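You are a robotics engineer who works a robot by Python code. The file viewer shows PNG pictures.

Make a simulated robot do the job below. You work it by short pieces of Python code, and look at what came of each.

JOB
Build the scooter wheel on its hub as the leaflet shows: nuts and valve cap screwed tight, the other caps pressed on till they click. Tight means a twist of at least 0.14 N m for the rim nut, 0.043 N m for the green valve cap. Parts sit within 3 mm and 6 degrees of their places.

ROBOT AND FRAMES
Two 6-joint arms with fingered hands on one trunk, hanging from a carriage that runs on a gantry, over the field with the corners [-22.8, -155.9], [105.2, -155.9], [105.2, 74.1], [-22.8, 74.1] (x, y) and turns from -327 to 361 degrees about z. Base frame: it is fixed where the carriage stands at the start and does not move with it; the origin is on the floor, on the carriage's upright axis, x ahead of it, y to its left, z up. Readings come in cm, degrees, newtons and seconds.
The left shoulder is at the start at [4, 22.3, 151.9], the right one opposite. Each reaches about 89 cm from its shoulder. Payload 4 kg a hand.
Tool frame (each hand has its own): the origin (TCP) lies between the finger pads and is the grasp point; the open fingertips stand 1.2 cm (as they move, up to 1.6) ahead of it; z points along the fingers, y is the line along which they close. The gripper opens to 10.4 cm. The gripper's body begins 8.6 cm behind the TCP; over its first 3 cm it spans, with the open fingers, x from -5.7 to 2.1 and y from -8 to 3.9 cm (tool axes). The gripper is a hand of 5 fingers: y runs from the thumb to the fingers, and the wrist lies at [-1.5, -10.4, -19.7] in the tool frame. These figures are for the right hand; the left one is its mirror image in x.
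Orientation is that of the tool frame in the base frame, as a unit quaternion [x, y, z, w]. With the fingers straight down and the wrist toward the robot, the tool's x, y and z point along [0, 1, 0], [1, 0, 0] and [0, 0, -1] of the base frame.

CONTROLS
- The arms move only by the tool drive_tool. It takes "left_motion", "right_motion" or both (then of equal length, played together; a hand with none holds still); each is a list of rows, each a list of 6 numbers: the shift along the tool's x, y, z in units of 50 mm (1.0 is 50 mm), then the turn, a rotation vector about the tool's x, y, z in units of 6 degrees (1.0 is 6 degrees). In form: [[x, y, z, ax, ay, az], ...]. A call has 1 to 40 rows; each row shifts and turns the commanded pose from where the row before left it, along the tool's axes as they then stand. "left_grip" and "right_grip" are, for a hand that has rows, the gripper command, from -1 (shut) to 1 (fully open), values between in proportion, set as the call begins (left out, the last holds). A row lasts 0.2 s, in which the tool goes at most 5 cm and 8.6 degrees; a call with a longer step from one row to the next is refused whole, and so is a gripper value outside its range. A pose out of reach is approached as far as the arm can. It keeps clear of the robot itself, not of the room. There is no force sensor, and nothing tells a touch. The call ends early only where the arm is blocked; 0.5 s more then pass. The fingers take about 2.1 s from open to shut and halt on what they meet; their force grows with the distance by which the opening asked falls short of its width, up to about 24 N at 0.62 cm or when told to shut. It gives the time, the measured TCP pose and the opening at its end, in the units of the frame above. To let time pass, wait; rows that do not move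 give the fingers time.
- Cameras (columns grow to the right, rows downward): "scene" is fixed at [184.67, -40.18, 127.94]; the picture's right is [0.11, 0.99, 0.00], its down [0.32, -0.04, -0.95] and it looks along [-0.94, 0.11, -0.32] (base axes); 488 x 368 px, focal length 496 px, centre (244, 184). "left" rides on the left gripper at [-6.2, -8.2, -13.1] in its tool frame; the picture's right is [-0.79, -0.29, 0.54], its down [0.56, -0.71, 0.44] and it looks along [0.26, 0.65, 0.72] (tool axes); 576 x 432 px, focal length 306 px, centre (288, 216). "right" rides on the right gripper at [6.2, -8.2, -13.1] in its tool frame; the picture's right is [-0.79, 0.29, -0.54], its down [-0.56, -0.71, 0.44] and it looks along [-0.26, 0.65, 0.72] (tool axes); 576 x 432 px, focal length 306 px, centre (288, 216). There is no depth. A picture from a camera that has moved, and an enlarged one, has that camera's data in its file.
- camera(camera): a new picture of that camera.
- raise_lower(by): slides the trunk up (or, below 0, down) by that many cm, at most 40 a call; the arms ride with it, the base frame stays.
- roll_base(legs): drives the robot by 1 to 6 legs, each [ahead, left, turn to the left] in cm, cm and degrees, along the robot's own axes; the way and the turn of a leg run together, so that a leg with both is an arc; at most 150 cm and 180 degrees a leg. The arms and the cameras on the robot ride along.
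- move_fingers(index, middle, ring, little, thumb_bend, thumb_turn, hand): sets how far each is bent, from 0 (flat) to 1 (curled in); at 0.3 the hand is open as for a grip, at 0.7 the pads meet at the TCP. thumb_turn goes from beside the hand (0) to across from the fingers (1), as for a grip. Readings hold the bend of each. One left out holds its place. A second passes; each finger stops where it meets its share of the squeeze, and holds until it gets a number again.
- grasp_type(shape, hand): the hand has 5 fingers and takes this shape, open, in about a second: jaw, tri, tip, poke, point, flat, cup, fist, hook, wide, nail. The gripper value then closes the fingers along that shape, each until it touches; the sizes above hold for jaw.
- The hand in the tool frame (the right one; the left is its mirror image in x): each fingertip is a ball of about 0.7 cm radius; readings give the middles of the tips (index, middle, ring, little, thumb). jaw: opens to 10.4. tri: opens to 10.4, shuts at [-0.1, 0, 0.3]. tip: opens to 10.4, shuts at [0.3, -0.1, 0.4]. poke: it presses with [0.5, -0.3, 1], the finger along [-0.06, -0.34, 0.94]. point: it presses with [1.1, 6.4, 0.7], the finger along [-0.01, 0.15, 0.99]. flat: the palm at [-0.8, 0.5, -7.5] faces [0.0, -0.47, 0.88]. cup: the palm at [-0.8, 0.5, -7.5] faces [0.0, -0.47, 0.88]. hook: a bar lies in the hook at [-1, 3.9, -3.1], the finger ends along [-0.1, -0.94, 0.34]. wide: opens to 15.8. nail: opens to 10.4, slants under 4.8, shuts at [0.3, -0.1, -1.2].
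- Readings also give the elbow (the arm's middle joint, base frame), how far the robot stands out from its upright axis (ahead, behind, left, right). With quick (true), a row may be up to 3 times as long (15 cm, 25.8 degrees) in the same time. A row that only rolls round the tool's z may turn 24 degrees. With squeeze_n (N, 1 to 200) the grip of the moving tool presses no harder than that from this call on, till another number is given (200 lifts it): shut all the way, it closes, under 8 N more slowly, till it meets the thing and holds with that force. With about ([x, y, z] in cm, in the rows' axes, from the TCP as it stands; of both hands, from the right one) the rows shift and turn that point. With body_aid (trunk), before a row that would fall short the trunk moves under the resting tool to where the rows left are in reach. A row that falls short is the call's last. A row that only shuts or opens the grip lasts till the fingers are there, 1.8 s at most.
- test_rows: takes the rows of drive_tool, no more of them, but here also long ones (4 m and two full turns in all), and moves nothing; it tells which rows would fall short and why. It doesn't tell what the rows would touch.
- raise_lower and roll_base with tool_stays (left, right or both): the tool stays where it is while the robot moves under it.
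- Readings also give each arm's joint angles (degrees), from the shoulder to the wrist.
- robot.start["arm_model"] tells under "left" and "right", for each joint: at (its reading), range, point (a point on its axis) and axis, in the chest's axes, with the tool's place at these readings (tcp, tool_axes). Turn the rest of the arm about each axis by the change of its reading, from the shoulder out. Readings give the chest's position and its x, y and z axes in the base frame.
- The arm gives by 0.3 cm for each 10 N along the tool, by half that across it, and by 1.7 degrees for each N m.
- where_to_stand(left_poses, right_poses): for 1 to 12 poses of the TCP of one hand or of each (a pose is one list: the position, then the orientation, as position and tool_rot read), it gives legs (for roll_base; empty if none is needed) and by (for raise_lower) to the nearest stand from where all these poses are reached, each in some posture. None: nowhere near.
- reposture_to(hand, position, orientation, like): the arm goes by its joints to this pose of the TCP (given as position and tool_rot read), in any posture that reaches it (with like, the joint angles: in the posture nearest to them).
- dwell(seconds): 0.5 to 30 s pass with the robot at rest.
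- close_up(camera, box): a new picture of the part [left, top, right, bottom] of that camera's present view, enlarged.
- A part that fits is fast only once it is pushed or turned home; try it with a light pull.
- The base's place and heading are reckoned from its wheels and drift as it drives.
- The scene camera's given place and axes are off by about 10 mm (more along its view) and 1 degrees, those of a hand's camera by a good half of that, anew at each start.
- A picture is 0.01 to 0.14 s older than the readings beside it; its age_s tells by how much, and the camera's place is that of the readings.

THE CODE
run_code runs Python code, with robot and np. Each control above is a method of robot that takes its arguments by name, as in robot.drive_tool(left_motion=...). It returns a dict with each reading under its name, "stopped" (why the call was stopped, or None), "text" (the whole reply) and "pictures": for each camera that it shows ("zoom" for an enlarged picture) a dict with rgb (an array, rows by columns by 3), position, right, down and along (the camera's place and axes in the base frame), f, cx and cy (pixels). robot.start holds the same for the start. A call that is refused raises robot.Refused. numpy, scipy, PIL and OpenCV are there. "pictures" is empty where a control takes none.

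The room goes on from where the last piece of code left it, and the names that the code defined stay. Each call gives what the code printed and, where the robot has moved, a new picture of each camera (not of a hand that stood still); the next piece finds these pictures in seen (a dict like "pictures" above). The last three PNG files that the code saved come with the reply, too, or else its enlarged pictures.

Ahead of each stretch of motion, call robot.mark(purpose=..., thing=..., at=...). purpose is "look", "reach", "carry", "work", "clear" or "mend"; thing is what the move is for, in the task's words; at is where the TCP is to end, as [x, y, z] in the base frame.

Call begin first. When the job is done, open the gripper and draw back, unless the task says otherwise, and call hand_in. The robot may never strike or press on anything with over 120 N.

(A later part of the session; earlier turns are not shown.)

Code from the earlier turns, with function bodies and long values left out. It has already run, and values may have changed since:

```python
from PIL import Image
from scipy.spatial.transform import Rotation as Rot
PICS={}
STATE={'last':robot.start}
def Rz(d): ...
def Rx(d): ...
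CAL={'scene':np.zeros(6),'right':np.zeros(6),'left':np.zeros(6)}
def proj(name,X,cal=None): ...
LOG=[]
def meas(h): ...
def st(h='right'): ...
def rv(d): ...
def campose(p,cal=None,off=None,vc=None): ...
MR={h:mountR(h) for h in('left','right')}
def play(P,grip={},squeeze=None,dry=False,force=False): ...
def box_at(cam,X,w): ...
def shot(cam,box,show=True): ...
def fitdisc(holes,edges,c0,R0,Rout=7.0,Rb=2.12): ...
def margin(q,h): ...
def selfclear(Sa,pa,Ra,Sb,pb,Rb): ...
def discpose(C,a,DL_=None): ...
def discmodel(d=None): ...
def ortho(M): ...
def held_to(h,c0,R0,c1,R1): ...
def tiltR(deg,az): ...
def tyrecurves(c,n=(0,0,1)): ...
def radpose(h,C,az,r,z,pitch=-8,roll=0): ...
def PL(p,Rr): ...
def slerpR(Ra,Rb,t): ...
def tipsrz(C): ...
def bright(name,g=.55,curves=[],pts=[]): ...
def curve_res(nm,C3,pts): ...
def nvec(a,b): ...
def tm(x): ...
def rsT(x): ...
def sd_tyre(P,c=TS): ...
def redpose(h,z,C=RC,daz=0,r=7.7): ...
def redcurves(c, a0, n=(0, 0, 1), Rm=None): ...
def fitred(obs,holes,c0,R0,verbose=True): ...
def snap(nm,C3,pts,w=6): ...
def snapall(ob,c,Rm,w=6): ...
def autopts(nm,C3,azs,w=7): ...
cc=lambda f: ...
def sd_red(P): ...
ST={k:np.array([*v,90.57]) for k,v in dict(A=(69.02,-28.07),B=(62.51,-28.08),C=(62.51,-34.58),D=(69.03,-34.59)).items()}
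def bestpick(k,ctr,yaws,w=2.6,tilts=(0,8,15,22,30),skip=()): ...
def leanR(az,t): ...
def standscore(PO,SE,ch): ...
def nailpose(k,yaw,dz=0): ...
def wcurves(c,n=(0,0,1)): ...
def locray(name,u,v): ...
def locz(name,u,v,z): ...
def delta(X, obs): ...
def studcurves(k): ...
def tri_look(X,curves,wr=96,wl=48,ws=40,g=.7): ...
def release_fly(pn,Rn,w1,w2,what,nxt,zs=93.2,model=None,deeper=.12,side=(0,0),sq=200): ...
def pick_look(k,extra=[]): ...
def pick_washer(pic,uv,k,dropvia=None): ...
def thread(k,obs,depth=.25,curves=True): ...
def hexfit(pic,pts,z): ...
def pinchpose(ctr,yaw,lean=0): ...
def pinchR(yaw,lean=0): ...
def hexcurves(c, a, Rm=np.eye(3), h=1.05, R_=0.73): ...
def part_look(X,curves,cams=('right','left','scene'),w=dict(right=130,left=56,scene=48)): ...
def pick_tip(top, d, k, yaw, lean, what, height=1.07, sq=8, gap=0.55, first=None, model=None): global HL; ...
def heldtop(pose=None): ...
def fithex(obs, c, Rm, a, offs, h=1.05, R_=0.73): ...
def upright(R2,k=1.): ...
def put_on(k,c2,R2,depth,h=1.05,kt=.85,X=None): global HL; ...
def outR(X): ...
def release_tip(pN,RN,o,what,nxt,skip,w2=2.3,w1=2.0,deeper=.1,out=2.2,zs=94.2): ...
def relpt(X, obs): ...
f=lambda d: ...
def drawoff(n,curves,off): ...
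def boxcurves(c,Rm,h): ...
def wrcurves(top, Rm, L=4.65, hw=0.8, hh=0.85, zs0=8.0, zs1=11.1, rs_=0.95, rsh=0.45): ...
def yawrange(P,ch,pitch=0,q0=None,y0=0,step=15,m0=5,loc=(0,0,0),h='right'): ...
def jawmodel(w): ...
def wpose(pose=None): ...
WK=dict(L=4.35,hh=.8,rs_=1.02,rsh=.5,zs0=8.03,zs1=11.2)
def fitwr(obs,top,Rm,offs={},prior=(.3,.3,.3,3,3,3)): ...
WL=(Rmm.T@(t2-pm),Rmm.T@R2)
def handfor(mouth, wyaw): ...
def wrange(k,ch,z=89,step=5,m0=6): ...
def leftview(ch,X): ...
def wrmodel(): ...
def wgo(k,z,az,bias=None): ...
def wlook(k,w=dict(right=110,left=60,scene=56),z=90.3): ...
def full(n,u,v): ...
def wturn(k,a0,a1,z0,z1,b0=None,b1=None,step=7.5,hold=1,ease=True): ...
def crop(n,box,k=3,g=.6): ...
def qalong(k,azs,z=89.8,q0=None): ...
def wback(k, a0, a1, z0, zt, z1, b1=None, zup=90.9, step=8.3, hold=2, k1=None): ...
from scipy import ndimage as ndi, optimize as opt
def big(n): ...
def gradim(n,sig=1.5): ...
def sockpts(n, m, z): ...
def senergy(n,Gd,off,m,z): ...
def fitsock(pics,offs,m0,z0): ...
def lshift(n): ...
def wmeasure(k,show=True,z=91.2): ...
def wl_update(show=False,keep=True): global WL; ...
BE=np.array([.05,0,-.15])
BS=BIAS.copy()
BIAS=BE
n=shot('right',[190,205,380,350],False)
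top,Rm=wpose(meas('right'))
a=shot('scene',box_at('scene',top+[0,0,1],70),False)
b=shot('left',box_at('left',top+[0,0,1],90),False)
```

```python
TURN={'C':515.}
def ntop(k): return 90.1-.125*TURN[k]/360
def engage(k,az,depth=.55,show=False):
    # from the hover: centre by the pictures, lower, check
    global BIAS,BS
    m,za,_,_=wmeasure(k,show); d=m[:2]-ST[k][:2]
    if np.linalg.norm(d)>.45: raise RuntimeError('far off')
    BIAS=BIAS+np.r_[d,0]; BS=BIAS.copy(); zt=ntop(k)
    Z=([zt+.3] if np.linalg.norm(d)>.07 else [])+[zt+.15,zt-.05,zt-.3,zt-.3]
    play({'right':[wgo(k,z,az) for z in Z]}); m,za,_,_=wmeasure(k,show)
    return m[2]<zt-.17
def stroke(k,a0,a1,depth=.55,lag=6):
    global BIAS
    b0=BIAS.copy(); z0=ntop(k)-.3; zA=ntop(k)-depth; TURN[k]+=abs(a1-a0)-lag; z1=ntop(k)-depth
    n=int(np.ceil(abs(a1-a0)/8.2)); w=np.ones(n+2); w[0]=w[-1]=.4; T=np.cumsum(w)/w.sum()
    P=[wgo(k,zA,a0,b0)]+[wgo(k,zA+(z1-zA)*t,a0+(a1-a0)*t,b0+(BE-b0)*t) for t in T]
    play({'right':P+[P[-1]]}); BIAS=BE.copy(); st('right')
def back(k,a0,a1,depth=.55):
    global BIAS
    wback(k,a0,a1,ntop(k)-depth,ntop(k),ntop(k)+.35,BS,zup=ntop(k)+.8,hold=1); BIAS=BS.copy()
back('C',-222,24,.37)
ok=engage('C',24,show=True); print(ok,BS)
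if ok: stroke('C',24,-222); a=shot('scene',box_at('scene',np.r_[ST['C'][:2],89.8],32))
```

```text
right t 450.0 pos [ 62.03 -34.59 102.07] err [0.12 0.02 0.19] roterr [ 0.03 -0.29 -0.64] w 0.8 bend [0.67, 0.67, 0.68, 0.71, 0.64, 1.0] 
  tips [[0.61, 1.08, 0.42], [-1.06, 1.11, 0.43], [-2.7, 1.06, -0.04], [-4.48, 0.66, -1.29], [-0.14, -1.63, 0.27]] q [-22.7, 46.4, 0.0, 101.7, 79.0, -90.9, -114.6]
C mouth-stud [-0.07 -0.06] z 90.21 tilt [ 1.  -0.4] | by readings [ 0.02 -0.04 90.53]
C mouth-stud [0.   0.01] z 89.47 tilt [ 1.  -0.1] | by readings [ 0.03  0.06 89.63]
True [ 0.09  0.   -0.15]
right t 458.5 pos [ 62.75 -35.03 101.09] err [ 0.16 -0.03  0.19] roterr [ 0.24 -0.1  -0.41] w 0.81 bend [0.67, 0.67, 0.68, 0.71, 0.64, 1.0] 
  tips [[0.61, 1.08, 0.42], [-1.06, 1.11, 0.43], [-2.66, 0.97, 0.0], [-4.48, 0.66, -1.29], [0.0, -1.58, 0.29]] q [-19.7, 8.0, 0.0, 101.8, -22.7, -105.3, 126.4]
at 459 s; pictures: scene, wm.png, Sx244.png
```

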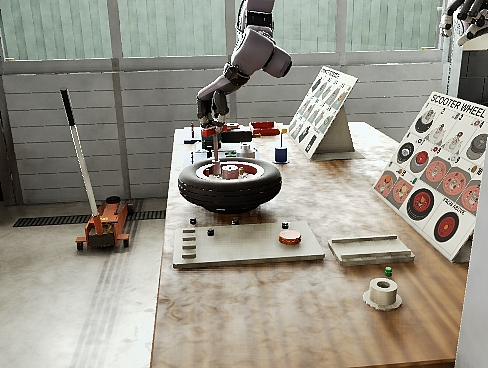

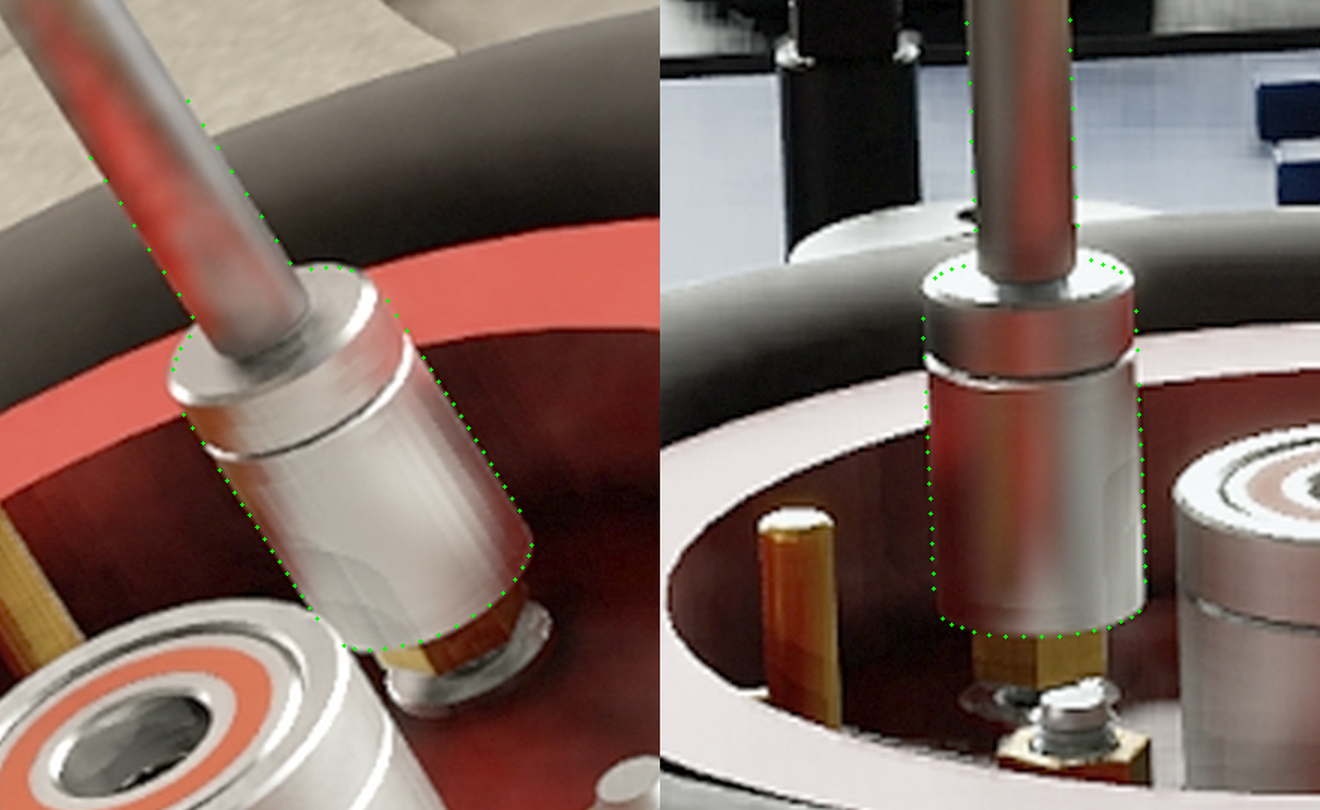

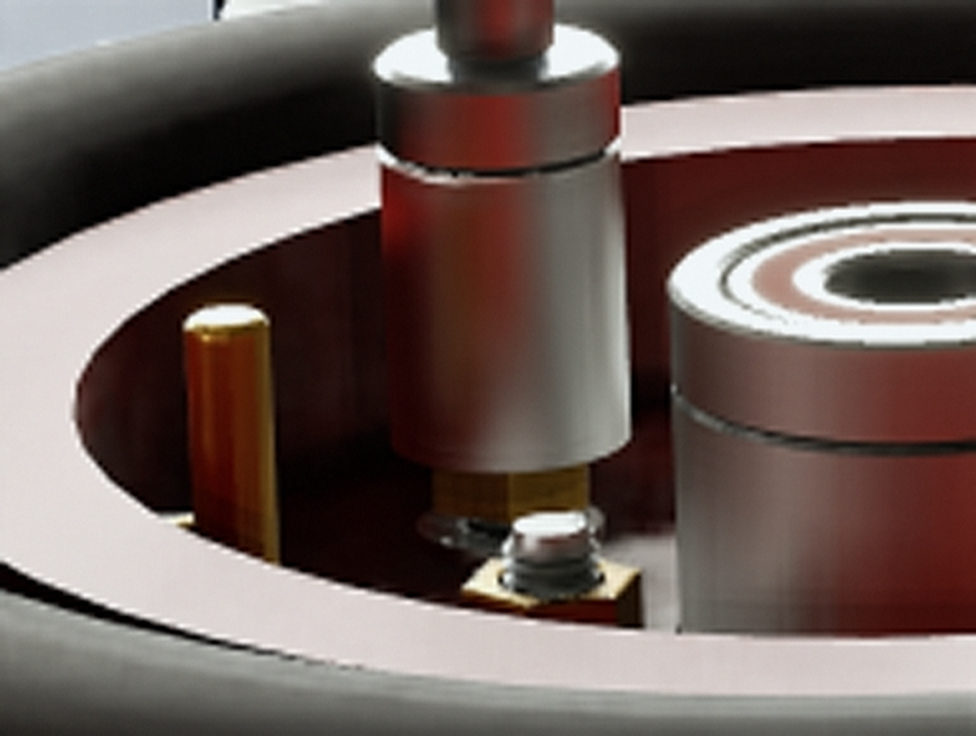

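```python
def cycle(k,a_end=-222,a_st=24,a_to=-222):
    back(k,a_end,a_st)
    if not engage(k,a_st): raise RuntimeError('not engaged')
    stroke(k,a_st,a_to)
cycle('C'); print(TURN)
a=shot('scene',box_at('scene',np.r_[ST['C'][:2],89.8],32),False); b=shot('left',box_at('left',np.r_[ST['C'][:2],88.9],36),False)
Image.fromarray(np.hstack([crop(n,(400,400,620,580),2,.5) for n in('Sx236','Sx244',a)])).save('cmpS.png')
bright(b,.6)
```

```text
right t 466.3 pos [ 62.05 -34.61 101.91] err [ 0.07 -0.06  0.11] roterr [ 0.22 -0.12 -0.5 ] w 0.76 bend [0.67, 0.67, 0.68, 0.71, 0.64, 1.0] 
  tips [[0.61, 1.08, 0.42], [-1.06, 1.11, 0.43], [-2.63, 0.99, 0.08], [-4.48, 0.66, -1.29], [0.0, -1.58, 0.29]] q [-22.0, 46.0, 0.0, 101.1, 78.9, -91.6, -115.0]
C mouth-stud [ 0.01 -0.2 ] z 90.09 tilt [1.5 0.1] | by readings [ 0.01 -0.02 90.37]
C mouth-stud [-0.01  0.01] z 89.5 tilt [1.4 0.3] | by readings [-0.03  0.12 89.85]
right t 474.7 pos [ 62.71 -35.04 101.01] err [ 0.12 -0.04  0.2 ] roterr [ 0.14 -0.43 -0.18] w 0.68 bend [0.67, 0.67, 0.68, 0.71, 0.64, 1.0] 
  tips [[0.61, 1.08, 0.42], [-1.06, 1.11, 0.43], [-2.64, 1.02, 0.05], [-4.48, 0.66, -1.29], [0.0, -1.58, 0.29]] q [-20.1, 8.0, 0.0, 102.1, -22.9, -105.0, 126.3]
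{'C': 995.0}
at 475 s; pictures: scene, cmpS.png, Lx250.png
```

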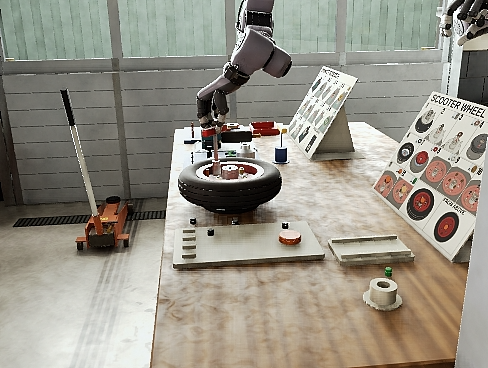

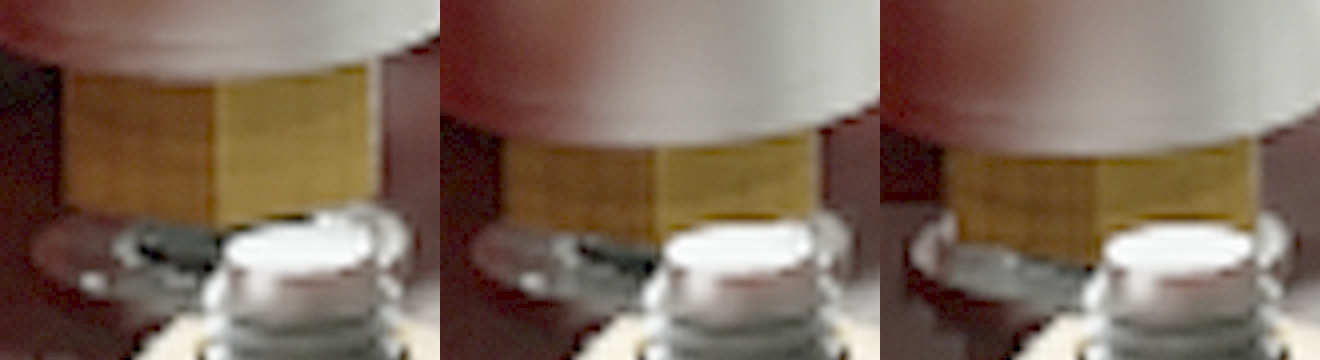

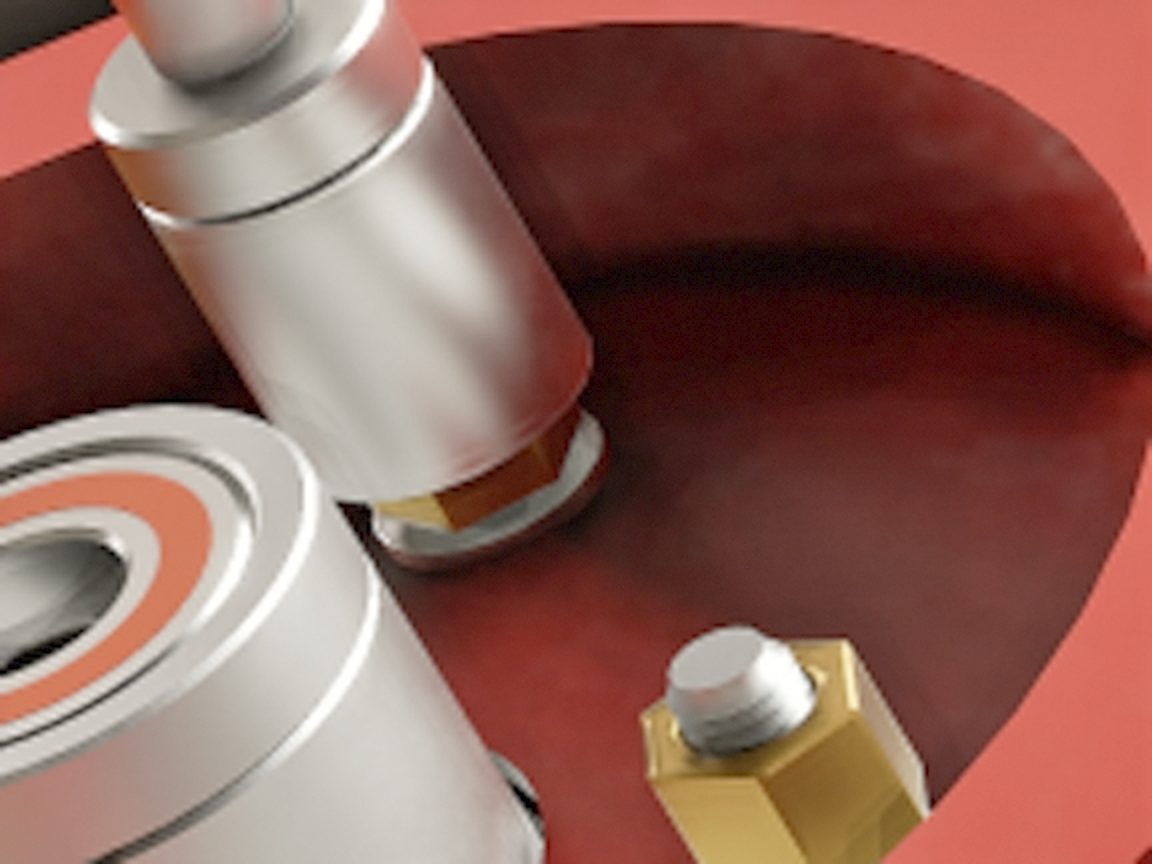

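```python
def engage(k,az,depth=.55,show=False,upd_=True):
    global BIAS,BS,WL
    m,za,_,_=wmeasure(k,show); d=m[:2]-ST[k][:2]
    if np.linalg.norm(d)>.5: raise RuntimeError('far off')
    sh=np.zeros(3)
    if upd_:
        W0_=WL; x=wl_update(keep=True)
        if np.linalg.norm(x)>.4: WL=W0_; print('ignored')
        else: sh=Rz(az)@np.r_[x,0]
    BIAS=BIAS+np.r_[d,0]-sh; BS=BIAS.copy(); zt=ntop(k)
    Z=([zt+.3] if np.linalg.norm(d)>.07 or np.linalg.norm(sh)>.1 else [])+[zt+.15,zt-.05,zt-.3,zt-.3]
    play({'right':[wgo(k,z,az) for z in Z]}); m,za,_,_=wmeasure(k,show); print('BS',BS.round(2))
    return m[2]<zt-.17
cycle('C'); print(TURN)
m,za,_,_=wmeasure('C',False)
a2=shot('scene',box_at('scene',np.r_[ST['C'][:2],89.8],32),False); b=shot('left',box_at('left',np.r_[ST['C'][:2],88.9],36),False)
Image.fromarray(np.hstack([crop(n,(400,400,620,580),2,.5) for n in('Sx244',a,a2)])).save('cmpS.png')
bright(b,.6)
```

```text
right t 482.3 pos [ 62.16 -34.33 101.93] err [0.2  0.02 0.22] roterr [ 0.25 -0.23 -0.65] w 0.72 bend [0.67, 0.67, 0.68, 0.71, 0.64, 1.0] 
  tips [[0.61, 1.08, 0.42], [-1.06, 1.11, 0.43], [-2.64, 1.02, 0.05], [-4.48, 0.66, -1.29], [0.0, -1.58, 0.29]] q [-22.1, 45.7, 0.0, 101.5, 78.6, -91.6, -114.6]
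C mouth-stud [0.24 0.09] z 90.01 tilt [0.5 0.1] | by readings [ 0.14  0.27 90.39]
mouth moved in the grip by [-0.02 -0.2 ] now at [-0.39 -0.72 11.54]
C mouth-stud [ 0.01 -0.02] z 89.41 tilt [ 1. -1.] | by readings [-0.1   0.03 89.8 ]
BS [ 0.29  0.09 -0.15]
right t 490.8 pos [ 62.72 -34.99 101.12] err [0.13 0.   0.39] roterr [ 0.19 -0.16 -0.56] w 0.72 bend [0.67, 0.67, 0.68, 0.71, 0.64, 1.0] 
  tips [[0.61, 1.08, 0.42], [-1.06, 1.11, 0.43], [-2.71, 1.0, 0.04], [-4.48, 0.66, -1.29], [0.0, -1.58, 0.29]] q [-19.2, 7.5, 0.0, 101.0, -24.0, -105.8, 126.1]
{'C': 1235.0}
C mouth-stud [ 0.01 -0.01] z 89.16 tilt [-0.4  0.1] | by readings [ 0.12  0.04 89.58]
at 491 s; pictures: scene, cmpS.png, Lx259.png
```

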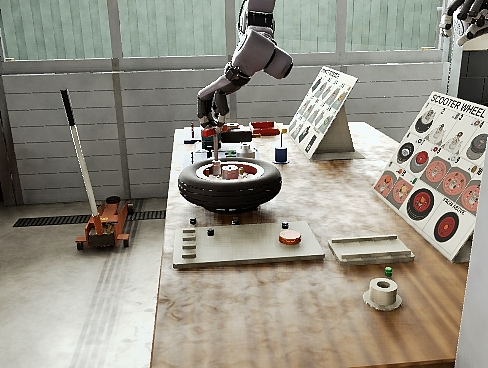

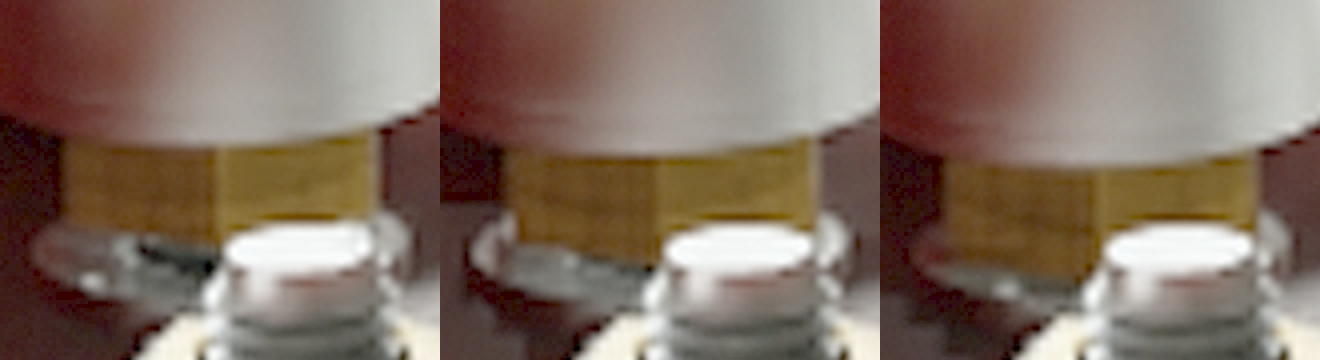

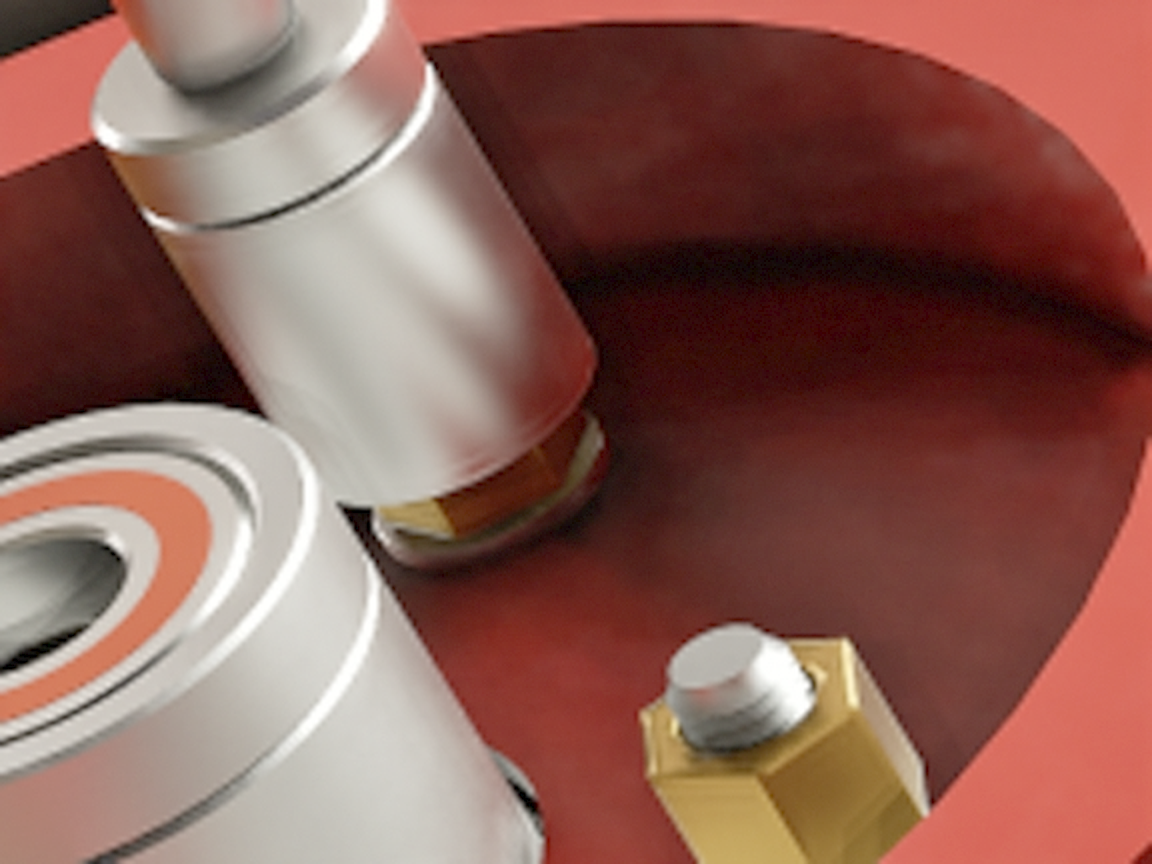

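```python
for r in LOG[-16:]: print(r['clock'],r['right_position'],r['chest position'],r['left_position'],r['right_grip_width'])
top,Rm=wpose(meas('right'))
n=shot('right',[190,205,380,350],False); bright(n,.5,wrcurves(top,Rm,**WK))
a=shot('scene',box_at('scene',top+[0,0,1],70),False); bright(a,.7,wrcurves(top,Rm,**WK))
b=shot('left',box_at('left',top+[0,0,1],90),False); bright(b,.7,wrcurves(top,Rm,**WK))
```

```text
417.3 [62.09, -34.68, 101.51] [41.38, 6.29, 157.85] [76.0, 18.57, 122.73] 0.89
421.3 [62.82, -34.57, 101.55] [41.37, 6.31, 157.84] [75.99, 18.6, 122.75] 0.9
424.9 [62.56, -35.21, 101.5] [41.37, 6.31, 157.84] [75.99, 18.59, 122.74] 0.9
429.4 [62.62, -34.25, 102.44] [41.36, 6.34, 157.84] [75.97, 18.64, 122.74] 0.89
433.6 [62.15, -34.85, 101.83] [41.36, 6.33, 157.84] [75.97, 18.63, 122.74] 0.79
435.2 [61.91, -34.67, 101.25] [41.36, 6.34, 157.84] [75.97, 18.63, 122.74] 0.79
442.6 [62.82, -35.12, 101.28] [41.37, 6.34, 157.84] [75.99, 18.63, 122.74] 0.74
450.0 [62.04, -34.75, 102.07] [41.36, 6.34, 157.84] [75.97, 18.64, 122.74] 0.8
451.2 [62.05, -34.65, 101.17] [41.36, 6.34, 157.84] [75.97, 18.65, 122.74] 0.8
458.5 [62.76, -35.19, 101.09] [41.35, 6.34, 157.84] [75.96, 18.64, 122.74] 0.81
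466.3 [62.06, -34.77, 101.91] [41.36, 6.34, 157.84] [75.97, 18.64, 122.74] 0.76
467.5 [62.02, -34.63, 101.39] [41.36, 6.34, 157.84] [75.97, 18.63, 122.74] 0.77
474.7 [62.72, -35.2, 101.01] [41.35, 6.34, 157.84] [75.96, 18.64, 122.74] 0.68
482.3 [62.17, -34.49, 101.93] [41.36, 6.34, 157.84] [75.97, 18.64, 122.74] 0.72
483.5 [61.98, -34.74, 101.34] [41.36, 6.33, 157.84] [75.98, 18.63, 122.74] 0.72
490.8 [62.73, -35.15, 101.12] [41.36, 6.34, 157.84] [75.97, 18.64, 122.74] 0.72
at 491 s; pictures: Rx260.png, Sx261.png, Lx262.png
```

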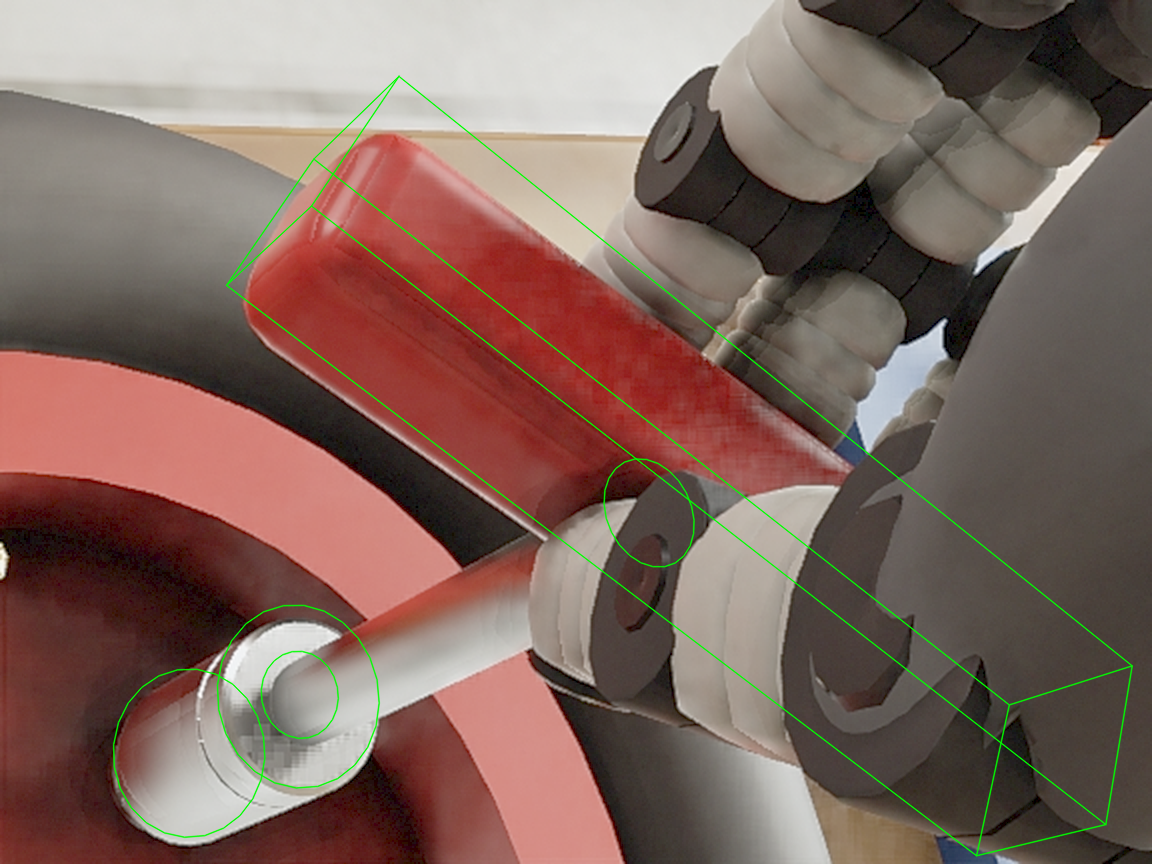

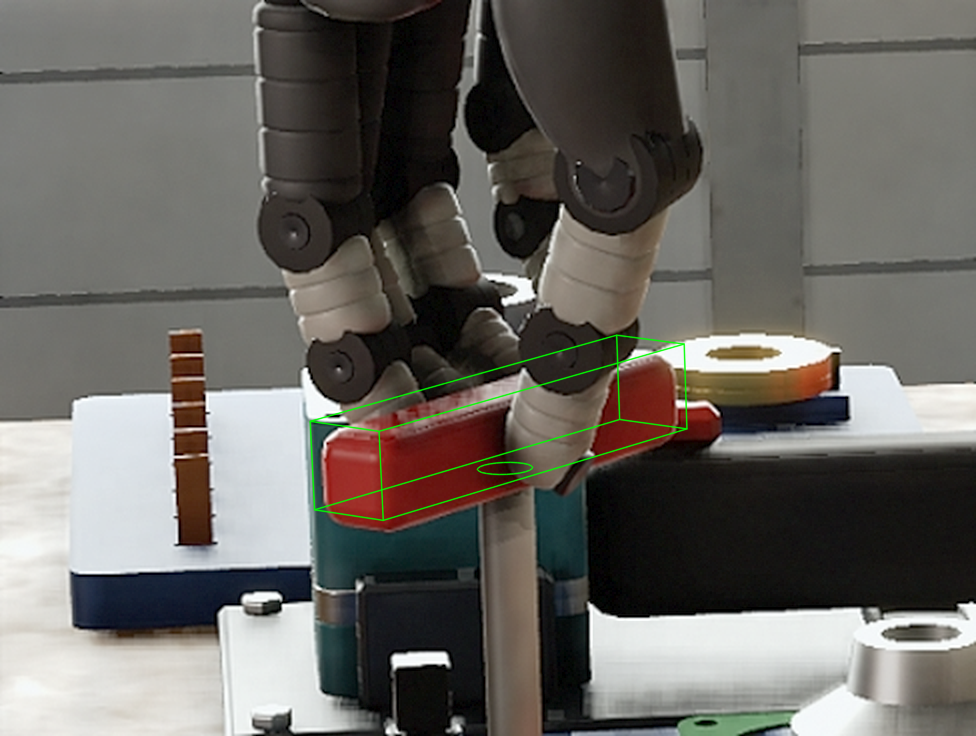

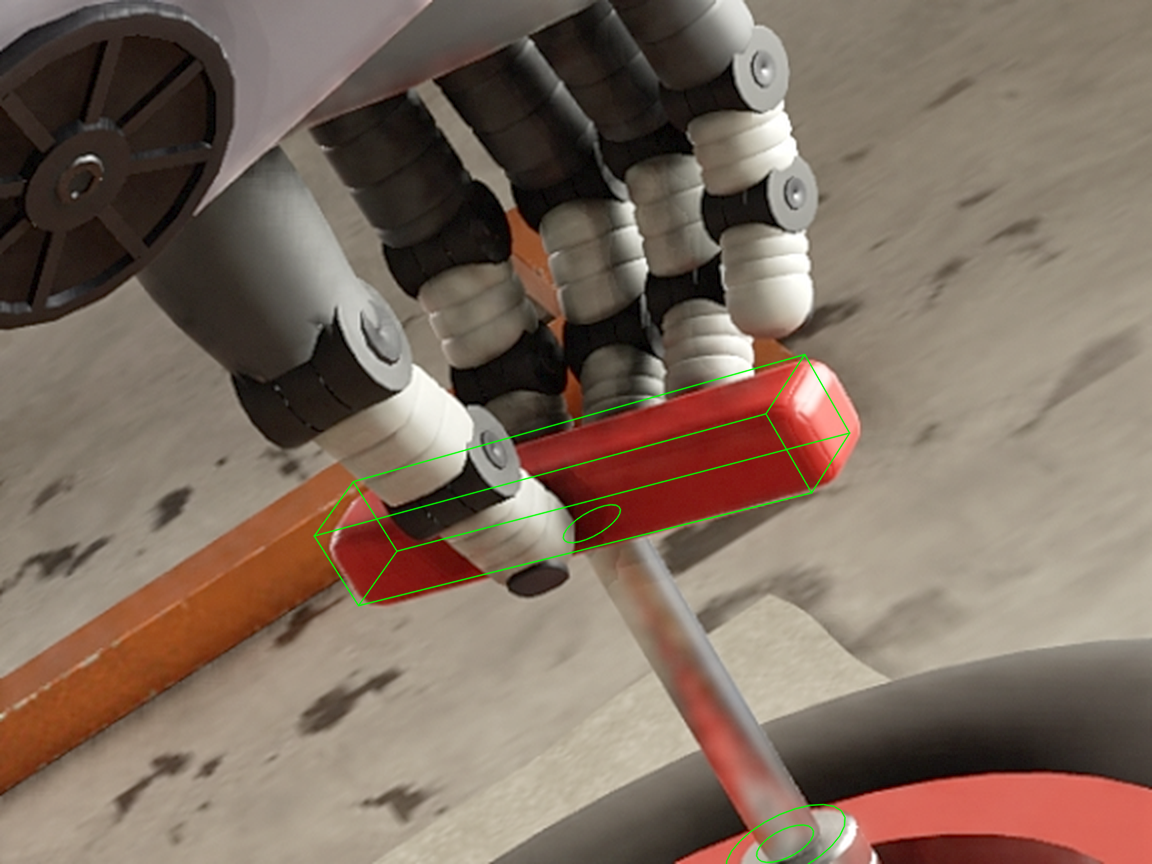

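```python
def wback(k,a0,a1,z0,zt,z1,b1=None,zup=90.9,step=8.3,hold=2,k1=None,unwind=4):
    b0=BIAS; b1=b0 if b1 is None else np.array(b1)
    a0=a0+unwind; P=[wgo(k,z0,a0,b0)]; n0=max(1,int(np.ceil((zt+.3-z0)/.55)))
    for t in np.arange(1,n0+1)/n0: P.append(wgo(k,z0+(zt+.3-z0)*t,a0,b0))
    n=int(np.ceil(abs(a1-a0)/step)); w=np.ones(n+2); w[0]=w[-1]=.35; w[1]=w[-2]=.75; T=np.cumsum(w)/w.sum()
    for i,t in enumerate(T):
        z=min(zup,zt+.3+(i+1)*.3,z1+(len(T)-1-i)*.1)
        P.append(wgo(k,z,a0+(a1-a0)*t,b0+(b1-b0)*t))
    play({'right':P+[P[-1]]*hold}); st('right')
def engage(k,az,show=False,upd_=True,zhover=None):
    global BIAS,BS,BE,WL
    m,za,_,_=wmeasure(k,show); d=m[:2]-ST[k][:2]; zt=ntop(k)
    if np.linalg.norm(d)>.5: raise RuntimeError('far off')
    sh=np.zeros(3)
    if upd_:
        W0_=WL; x=wl_update(keep=True)
        if np.linalg.norm(x)>.4: WL=W0_; print('ignored')
        else: sh=Rz(az)@np.r_[x,0]
    dz=m[2]-(zt+.35 if zhover is None else zhover)
    BIAS=BIAS+np.r_[d,dz]-sh; BS=BIAS.copy(); BE=np.r_[BE[:2],BIAS[2]]
    Z=([zt+.3] if np.linalg.norm(d)>.07 or np.linalg.norm(sh)>.1 else [])+[zt+.15,zt-.1,zt-.35,zt-.35]
    play({'right':[wgo(k,z,az) for z in Z]}); m,za,_,_=wmeasure(k,show); print('BS',BS.round(2))
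    return m[2]<zt-.15
back('C',-222,24)
ok=engage('C',24); print(ok)
if ok:
    play({'right':[wgo('C',z,24) for z in (89.05,88.8,88.62,88.62)]}); st('right'); m,za,_,_=wmeasure('C')
```

```text
right t 498.2 pos [ 61.84 -34.63 101.94] err [0.06 0.01 0.31] roterr [ 0.26 -0.28 -0.29] w 0.72 bend [0.67, 0.67, 0.68, 0.71, 0.64, 1.0] 
  tips [[0.61, 1.08, 0.42], [-1.06, 1.11, 0.43], [-2.71, 1.0, 0.04], [-4.48, 0.66, -1.29], [0.0, -1.58, 0.29]] q [-22.5, 46.6, 0.0, 100.8, 80.3, -91.2, -115.9]
C mouth-stud [-0.13 -0.03] z 89.96 tilt [ 0.7 -0.5] | by readings [-0.17 -0.02 90.4 ]
mouth moved in the grip by [-0.08 -0.1 ] now at [-0.3  -0.81 11.53]
C mouth-stud [-0.02 -0.13] z 89.64 tilt [ 0.9 -1.3] | by readings [-0.23 -0.24 90.02]
BS [ 0.19  0.18 -0.22]
False
at 499 s; pictures: scene, right, 1122_zoom.png, 1125_zoom.png, 1126_zoom.png
```

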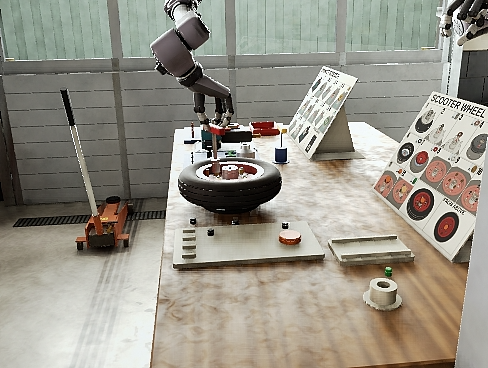

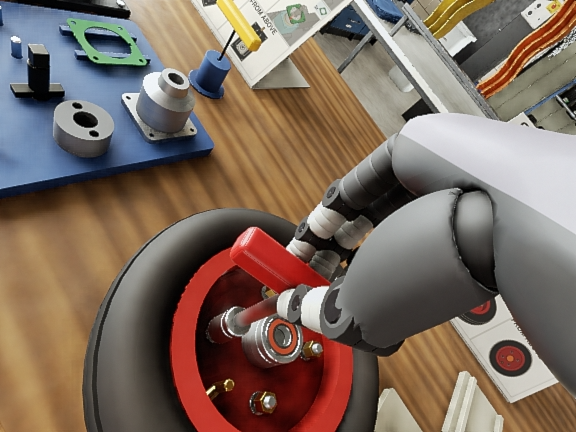

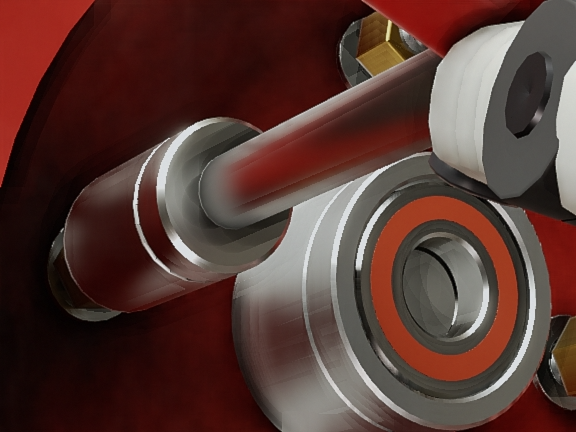

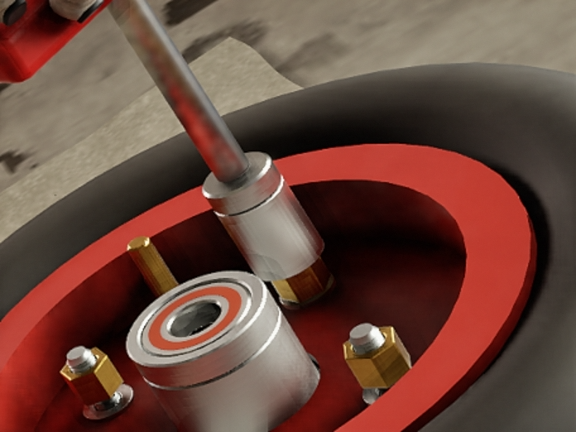

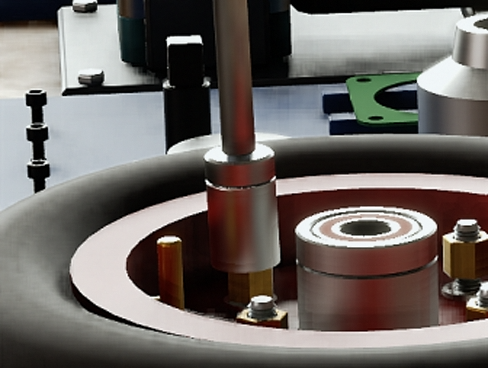

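```python
def retry(k,az,m):
    global BIAS,BS
    zt=ntop(k); b0=BIAS.copy(); BIAS=BIAS+np.r_[m[:2]-ST[k][:2],0]; BS=BIAS.copy()
    play({'right':[wgo(k,zt+.1,az,b0),wgo(k,zt+.25,az),wgo(k,zt+.25,az)]})
    return engage(k,az,upd_=False,zhover=zt+.25)
ok=retry('C',24,np.r_[ST['C'][:2]+[-.02,-.13],0]); print(ok)
if ok:
    play({'right':[wgo('C',z,24) for z in (89.05,88.8,88.62,88.62)]}); st('right'); m,za,_,_=wmeasure('C')
```

```text
C mouth-stud [-0.01  0.05] z 90.29 tilt [ 0.8 -1. ] | by readings [-0.06 -0.06 90.38]
C mouth-stud [0.   0.02] z 88.81 tilt [ 0.8 -0.9] | by readings [-0.03 -0.04 89.19]
BS [0.16 0.1  0.15]
True
STOPPED: stopped in row 4 (right hand): the arm was blocked; the commanded pose is now the measured one
stopped in row 4 (right hand): the arm was blocked; the commanded pose is now the measured one []
Traceback (most recent call last):
  File "code296", line 8, in <module>
    play({'right':[wgo('C',z,24) for z in (89.05,88.8,88.62,88.62)]}); st('right'); m,za,_,_=wmeasure('C')
    ~~~~^^^^^^^^^^^^^^^^^^^^^^^^^^^^^^^^^^^^^^^^^^^^^^^^^^^^^^^^^^^^^
  File "code27", line 23, in play
    raise RuntimeError('stopped')
RuntimeError: stopped
at 503 s; pictures: scene, right, 1131_zoom.png, 1134_zoom.png, 1135_zoom.png
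```

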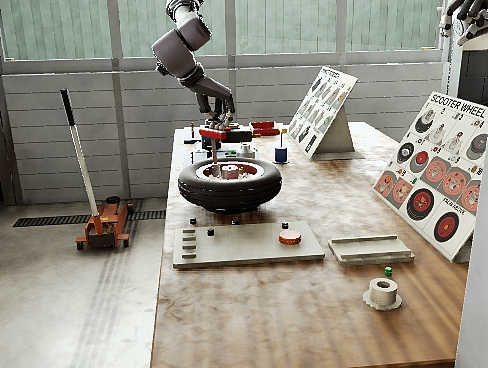

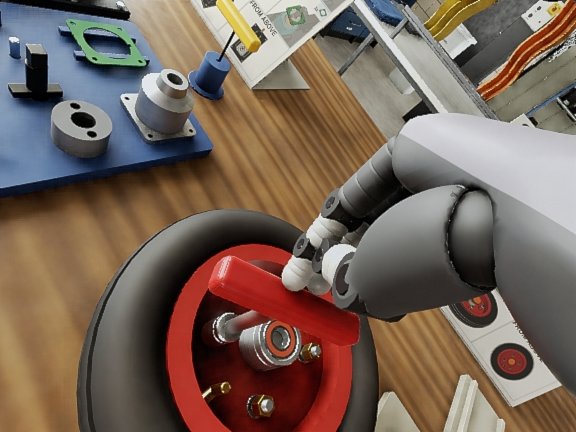

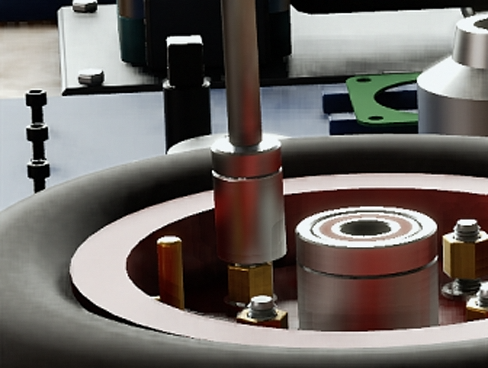

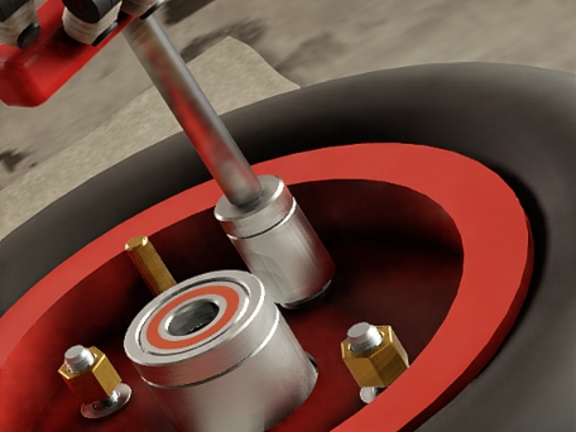

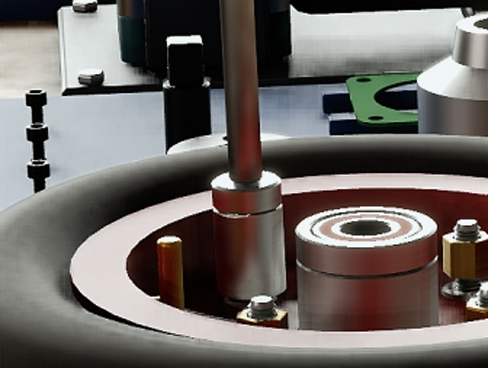

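```python
st('right'); print(STATE['last']['text'][:600])
X=np.r_[ST['C'][:2],97]
a=shot('scene',box_at('scene',X,110)); b=shot('left',box_at('left',X,150)); c=shot('right',[190,215,410,380])
```

```text
right t 502.5 pos [ 61.99 -34.59 101.5 ] err [0. 0. 0.] roterr [0. 0. 0.] w 0.18 bend [0.74, 0.72, 0.71, 0.7, 0.82, 1.0] 
  tips [[0.51, -0.38, -0.07], [-0.95, 0.28, 0.09], [-2.56, 0.51, -0.07], [-4.49, 0.8, -1.27], [0.02, 1.7, -1.06]] q [-21.0, 45.0, 0.0, 99.0, 79.4, -92.6, -117.2]
clock: 502.5
left_position: [75.96, 18.6, 122.71]
left_tool_rot: [0.968, 0.051, 0.012, 0.244]
left_grip_width: 2.86
left_shape: tri
left_bend: [0.59, 0.59, 0.95, 0.96, 0.59, 1.0]
left_fingertips: [[-0.75, 2.15, 0.39], [1.0, 2.14, 0.38], [2.57, -0.68, -5.54], [4.24, -1.07, -6.24], [0.01, -2.24, 0.26]]
left_joint angles: [-5.6, 20.6, 0.0, 130.6, 82.3, -87.0, -52.1]
left_elbow: [44.77, 40.71, 125.56]
right_position: [62.0, -34.75, 101.5]
right_tool_rot: [-0.261, 0.965, 0.025, -0.003]
right_grip_width: 0.18
right_shape: jaw
right_bend: [0.74, 0.72, 0.71, 0.7, 0.82, 1.0]
right_fingertips: [[0.51, -
at 504 s; pictures: Sx272.png, Lx273.png, Rx274.png
```

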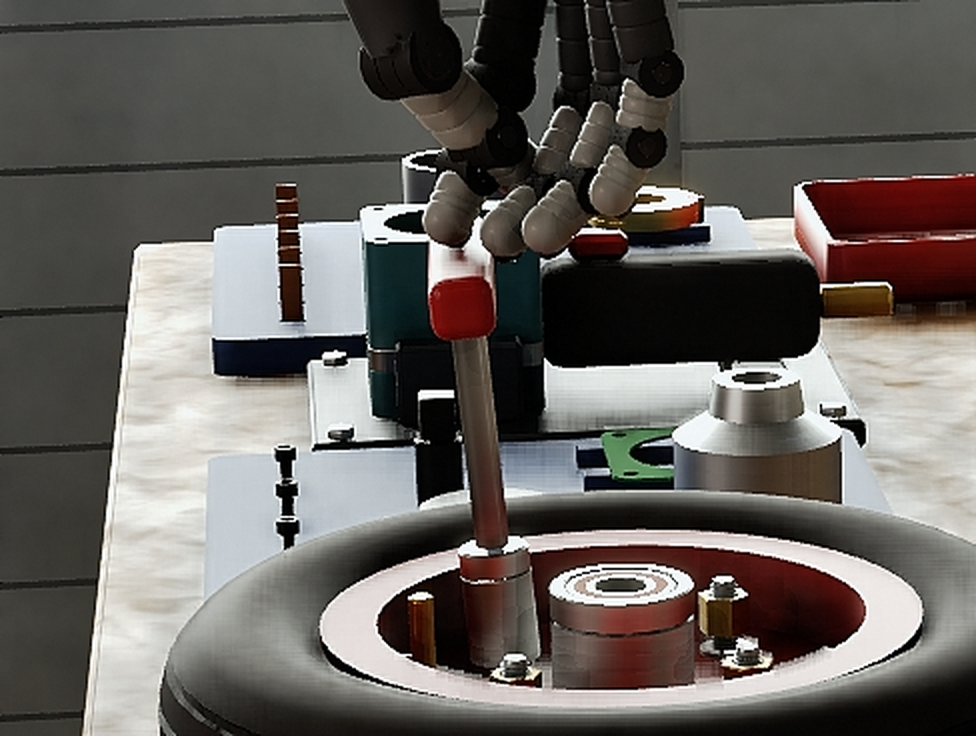

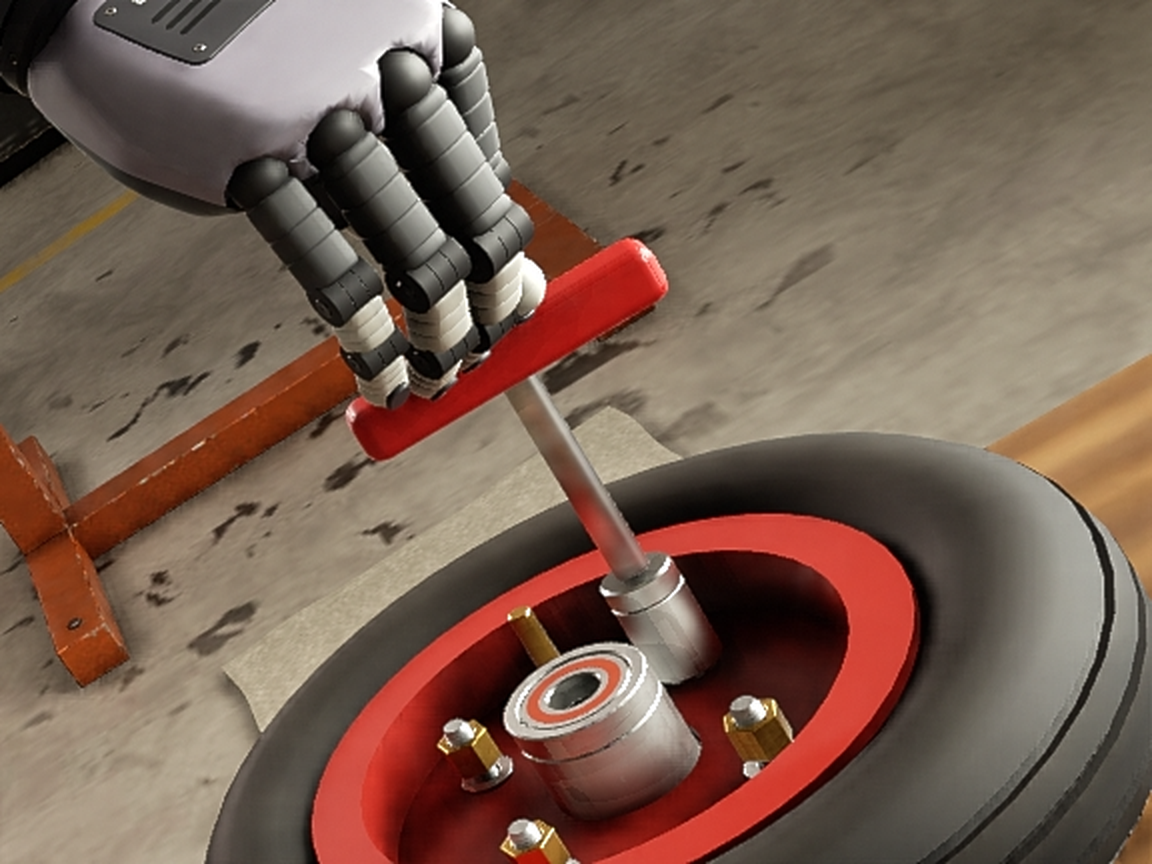

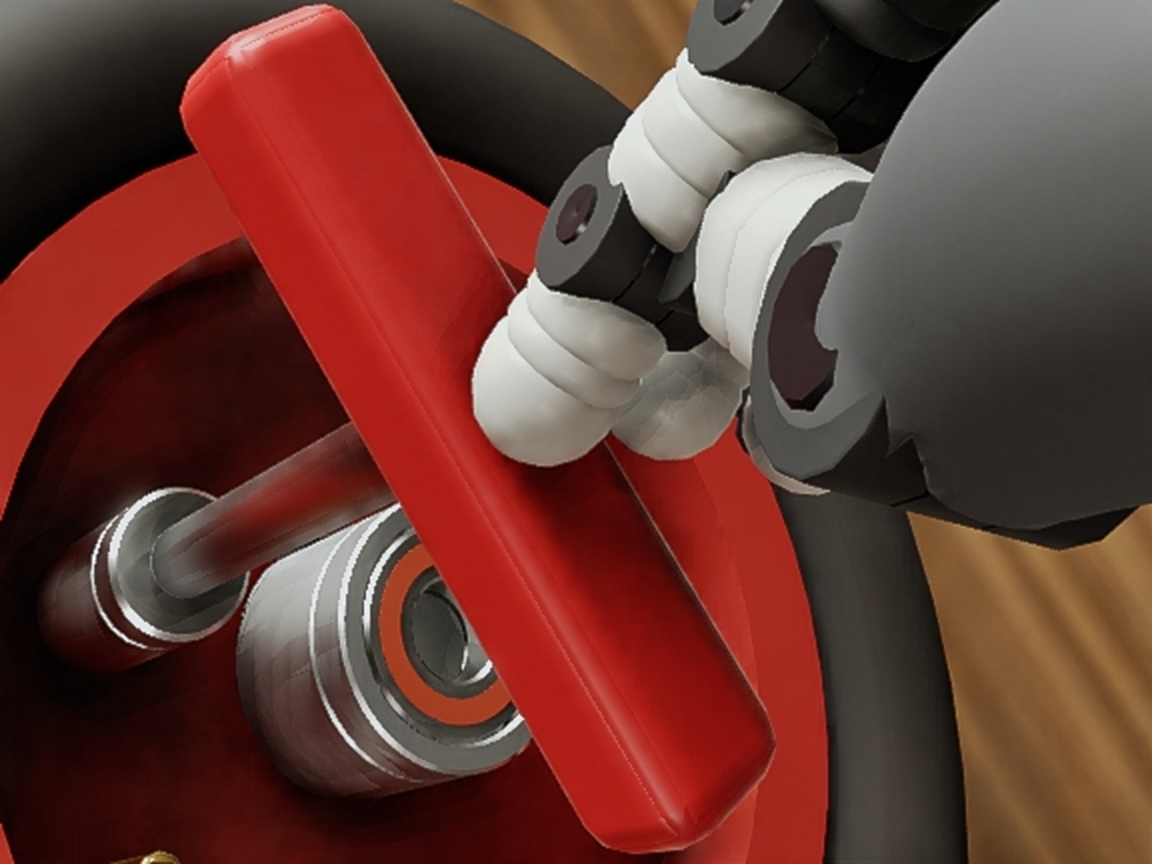

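```python
a=shot('scene',box_at('scene',X,110),False); b=shot('left',box_at('left',X,150),False); c=shot('right',[190,215,410,380],False)
top=np.r_[ST['C'][:2]+[0,-.7],99.75]; Rm=Rx(3.6)@Rz(-3)
obs=[(a,'s0',494,549),(a,'e+',461,308),(b,'s0',636,577),(b,'e-',650,262),(b,'e+',364,432),(c,'s0',178,565),(c,'e-',255,62),(c,'e+',682,805),(b,'s1',683,660),(c,'s1',105,600)]
t2,R2=fitwr(obs,top,Rm,prior=(1,1,1,5,5,10))
for n in(a,b,c): bright(n,.7,wrcurves(t2,R2,**WK))
```

```text
handle [ 62.25 -35.46  99.92] mouth [ 62.41 -34.55  88.76] tilt [-0.82 -4.66] yaw -2.5 res [-1.1 -2.1 -0.8  0.8  0.4 -1.8  1.4  2.3  0.   2.9  2.1  0.7 -1.2 -0.7  2.6  0.2  2.4 -1.4  2.3  2.2 -0.2 -0.2  0.2  0.2 -0.2  0.1]
at 504 s; pictures: Sx275.png, Lx276.png, Rx277.png
```

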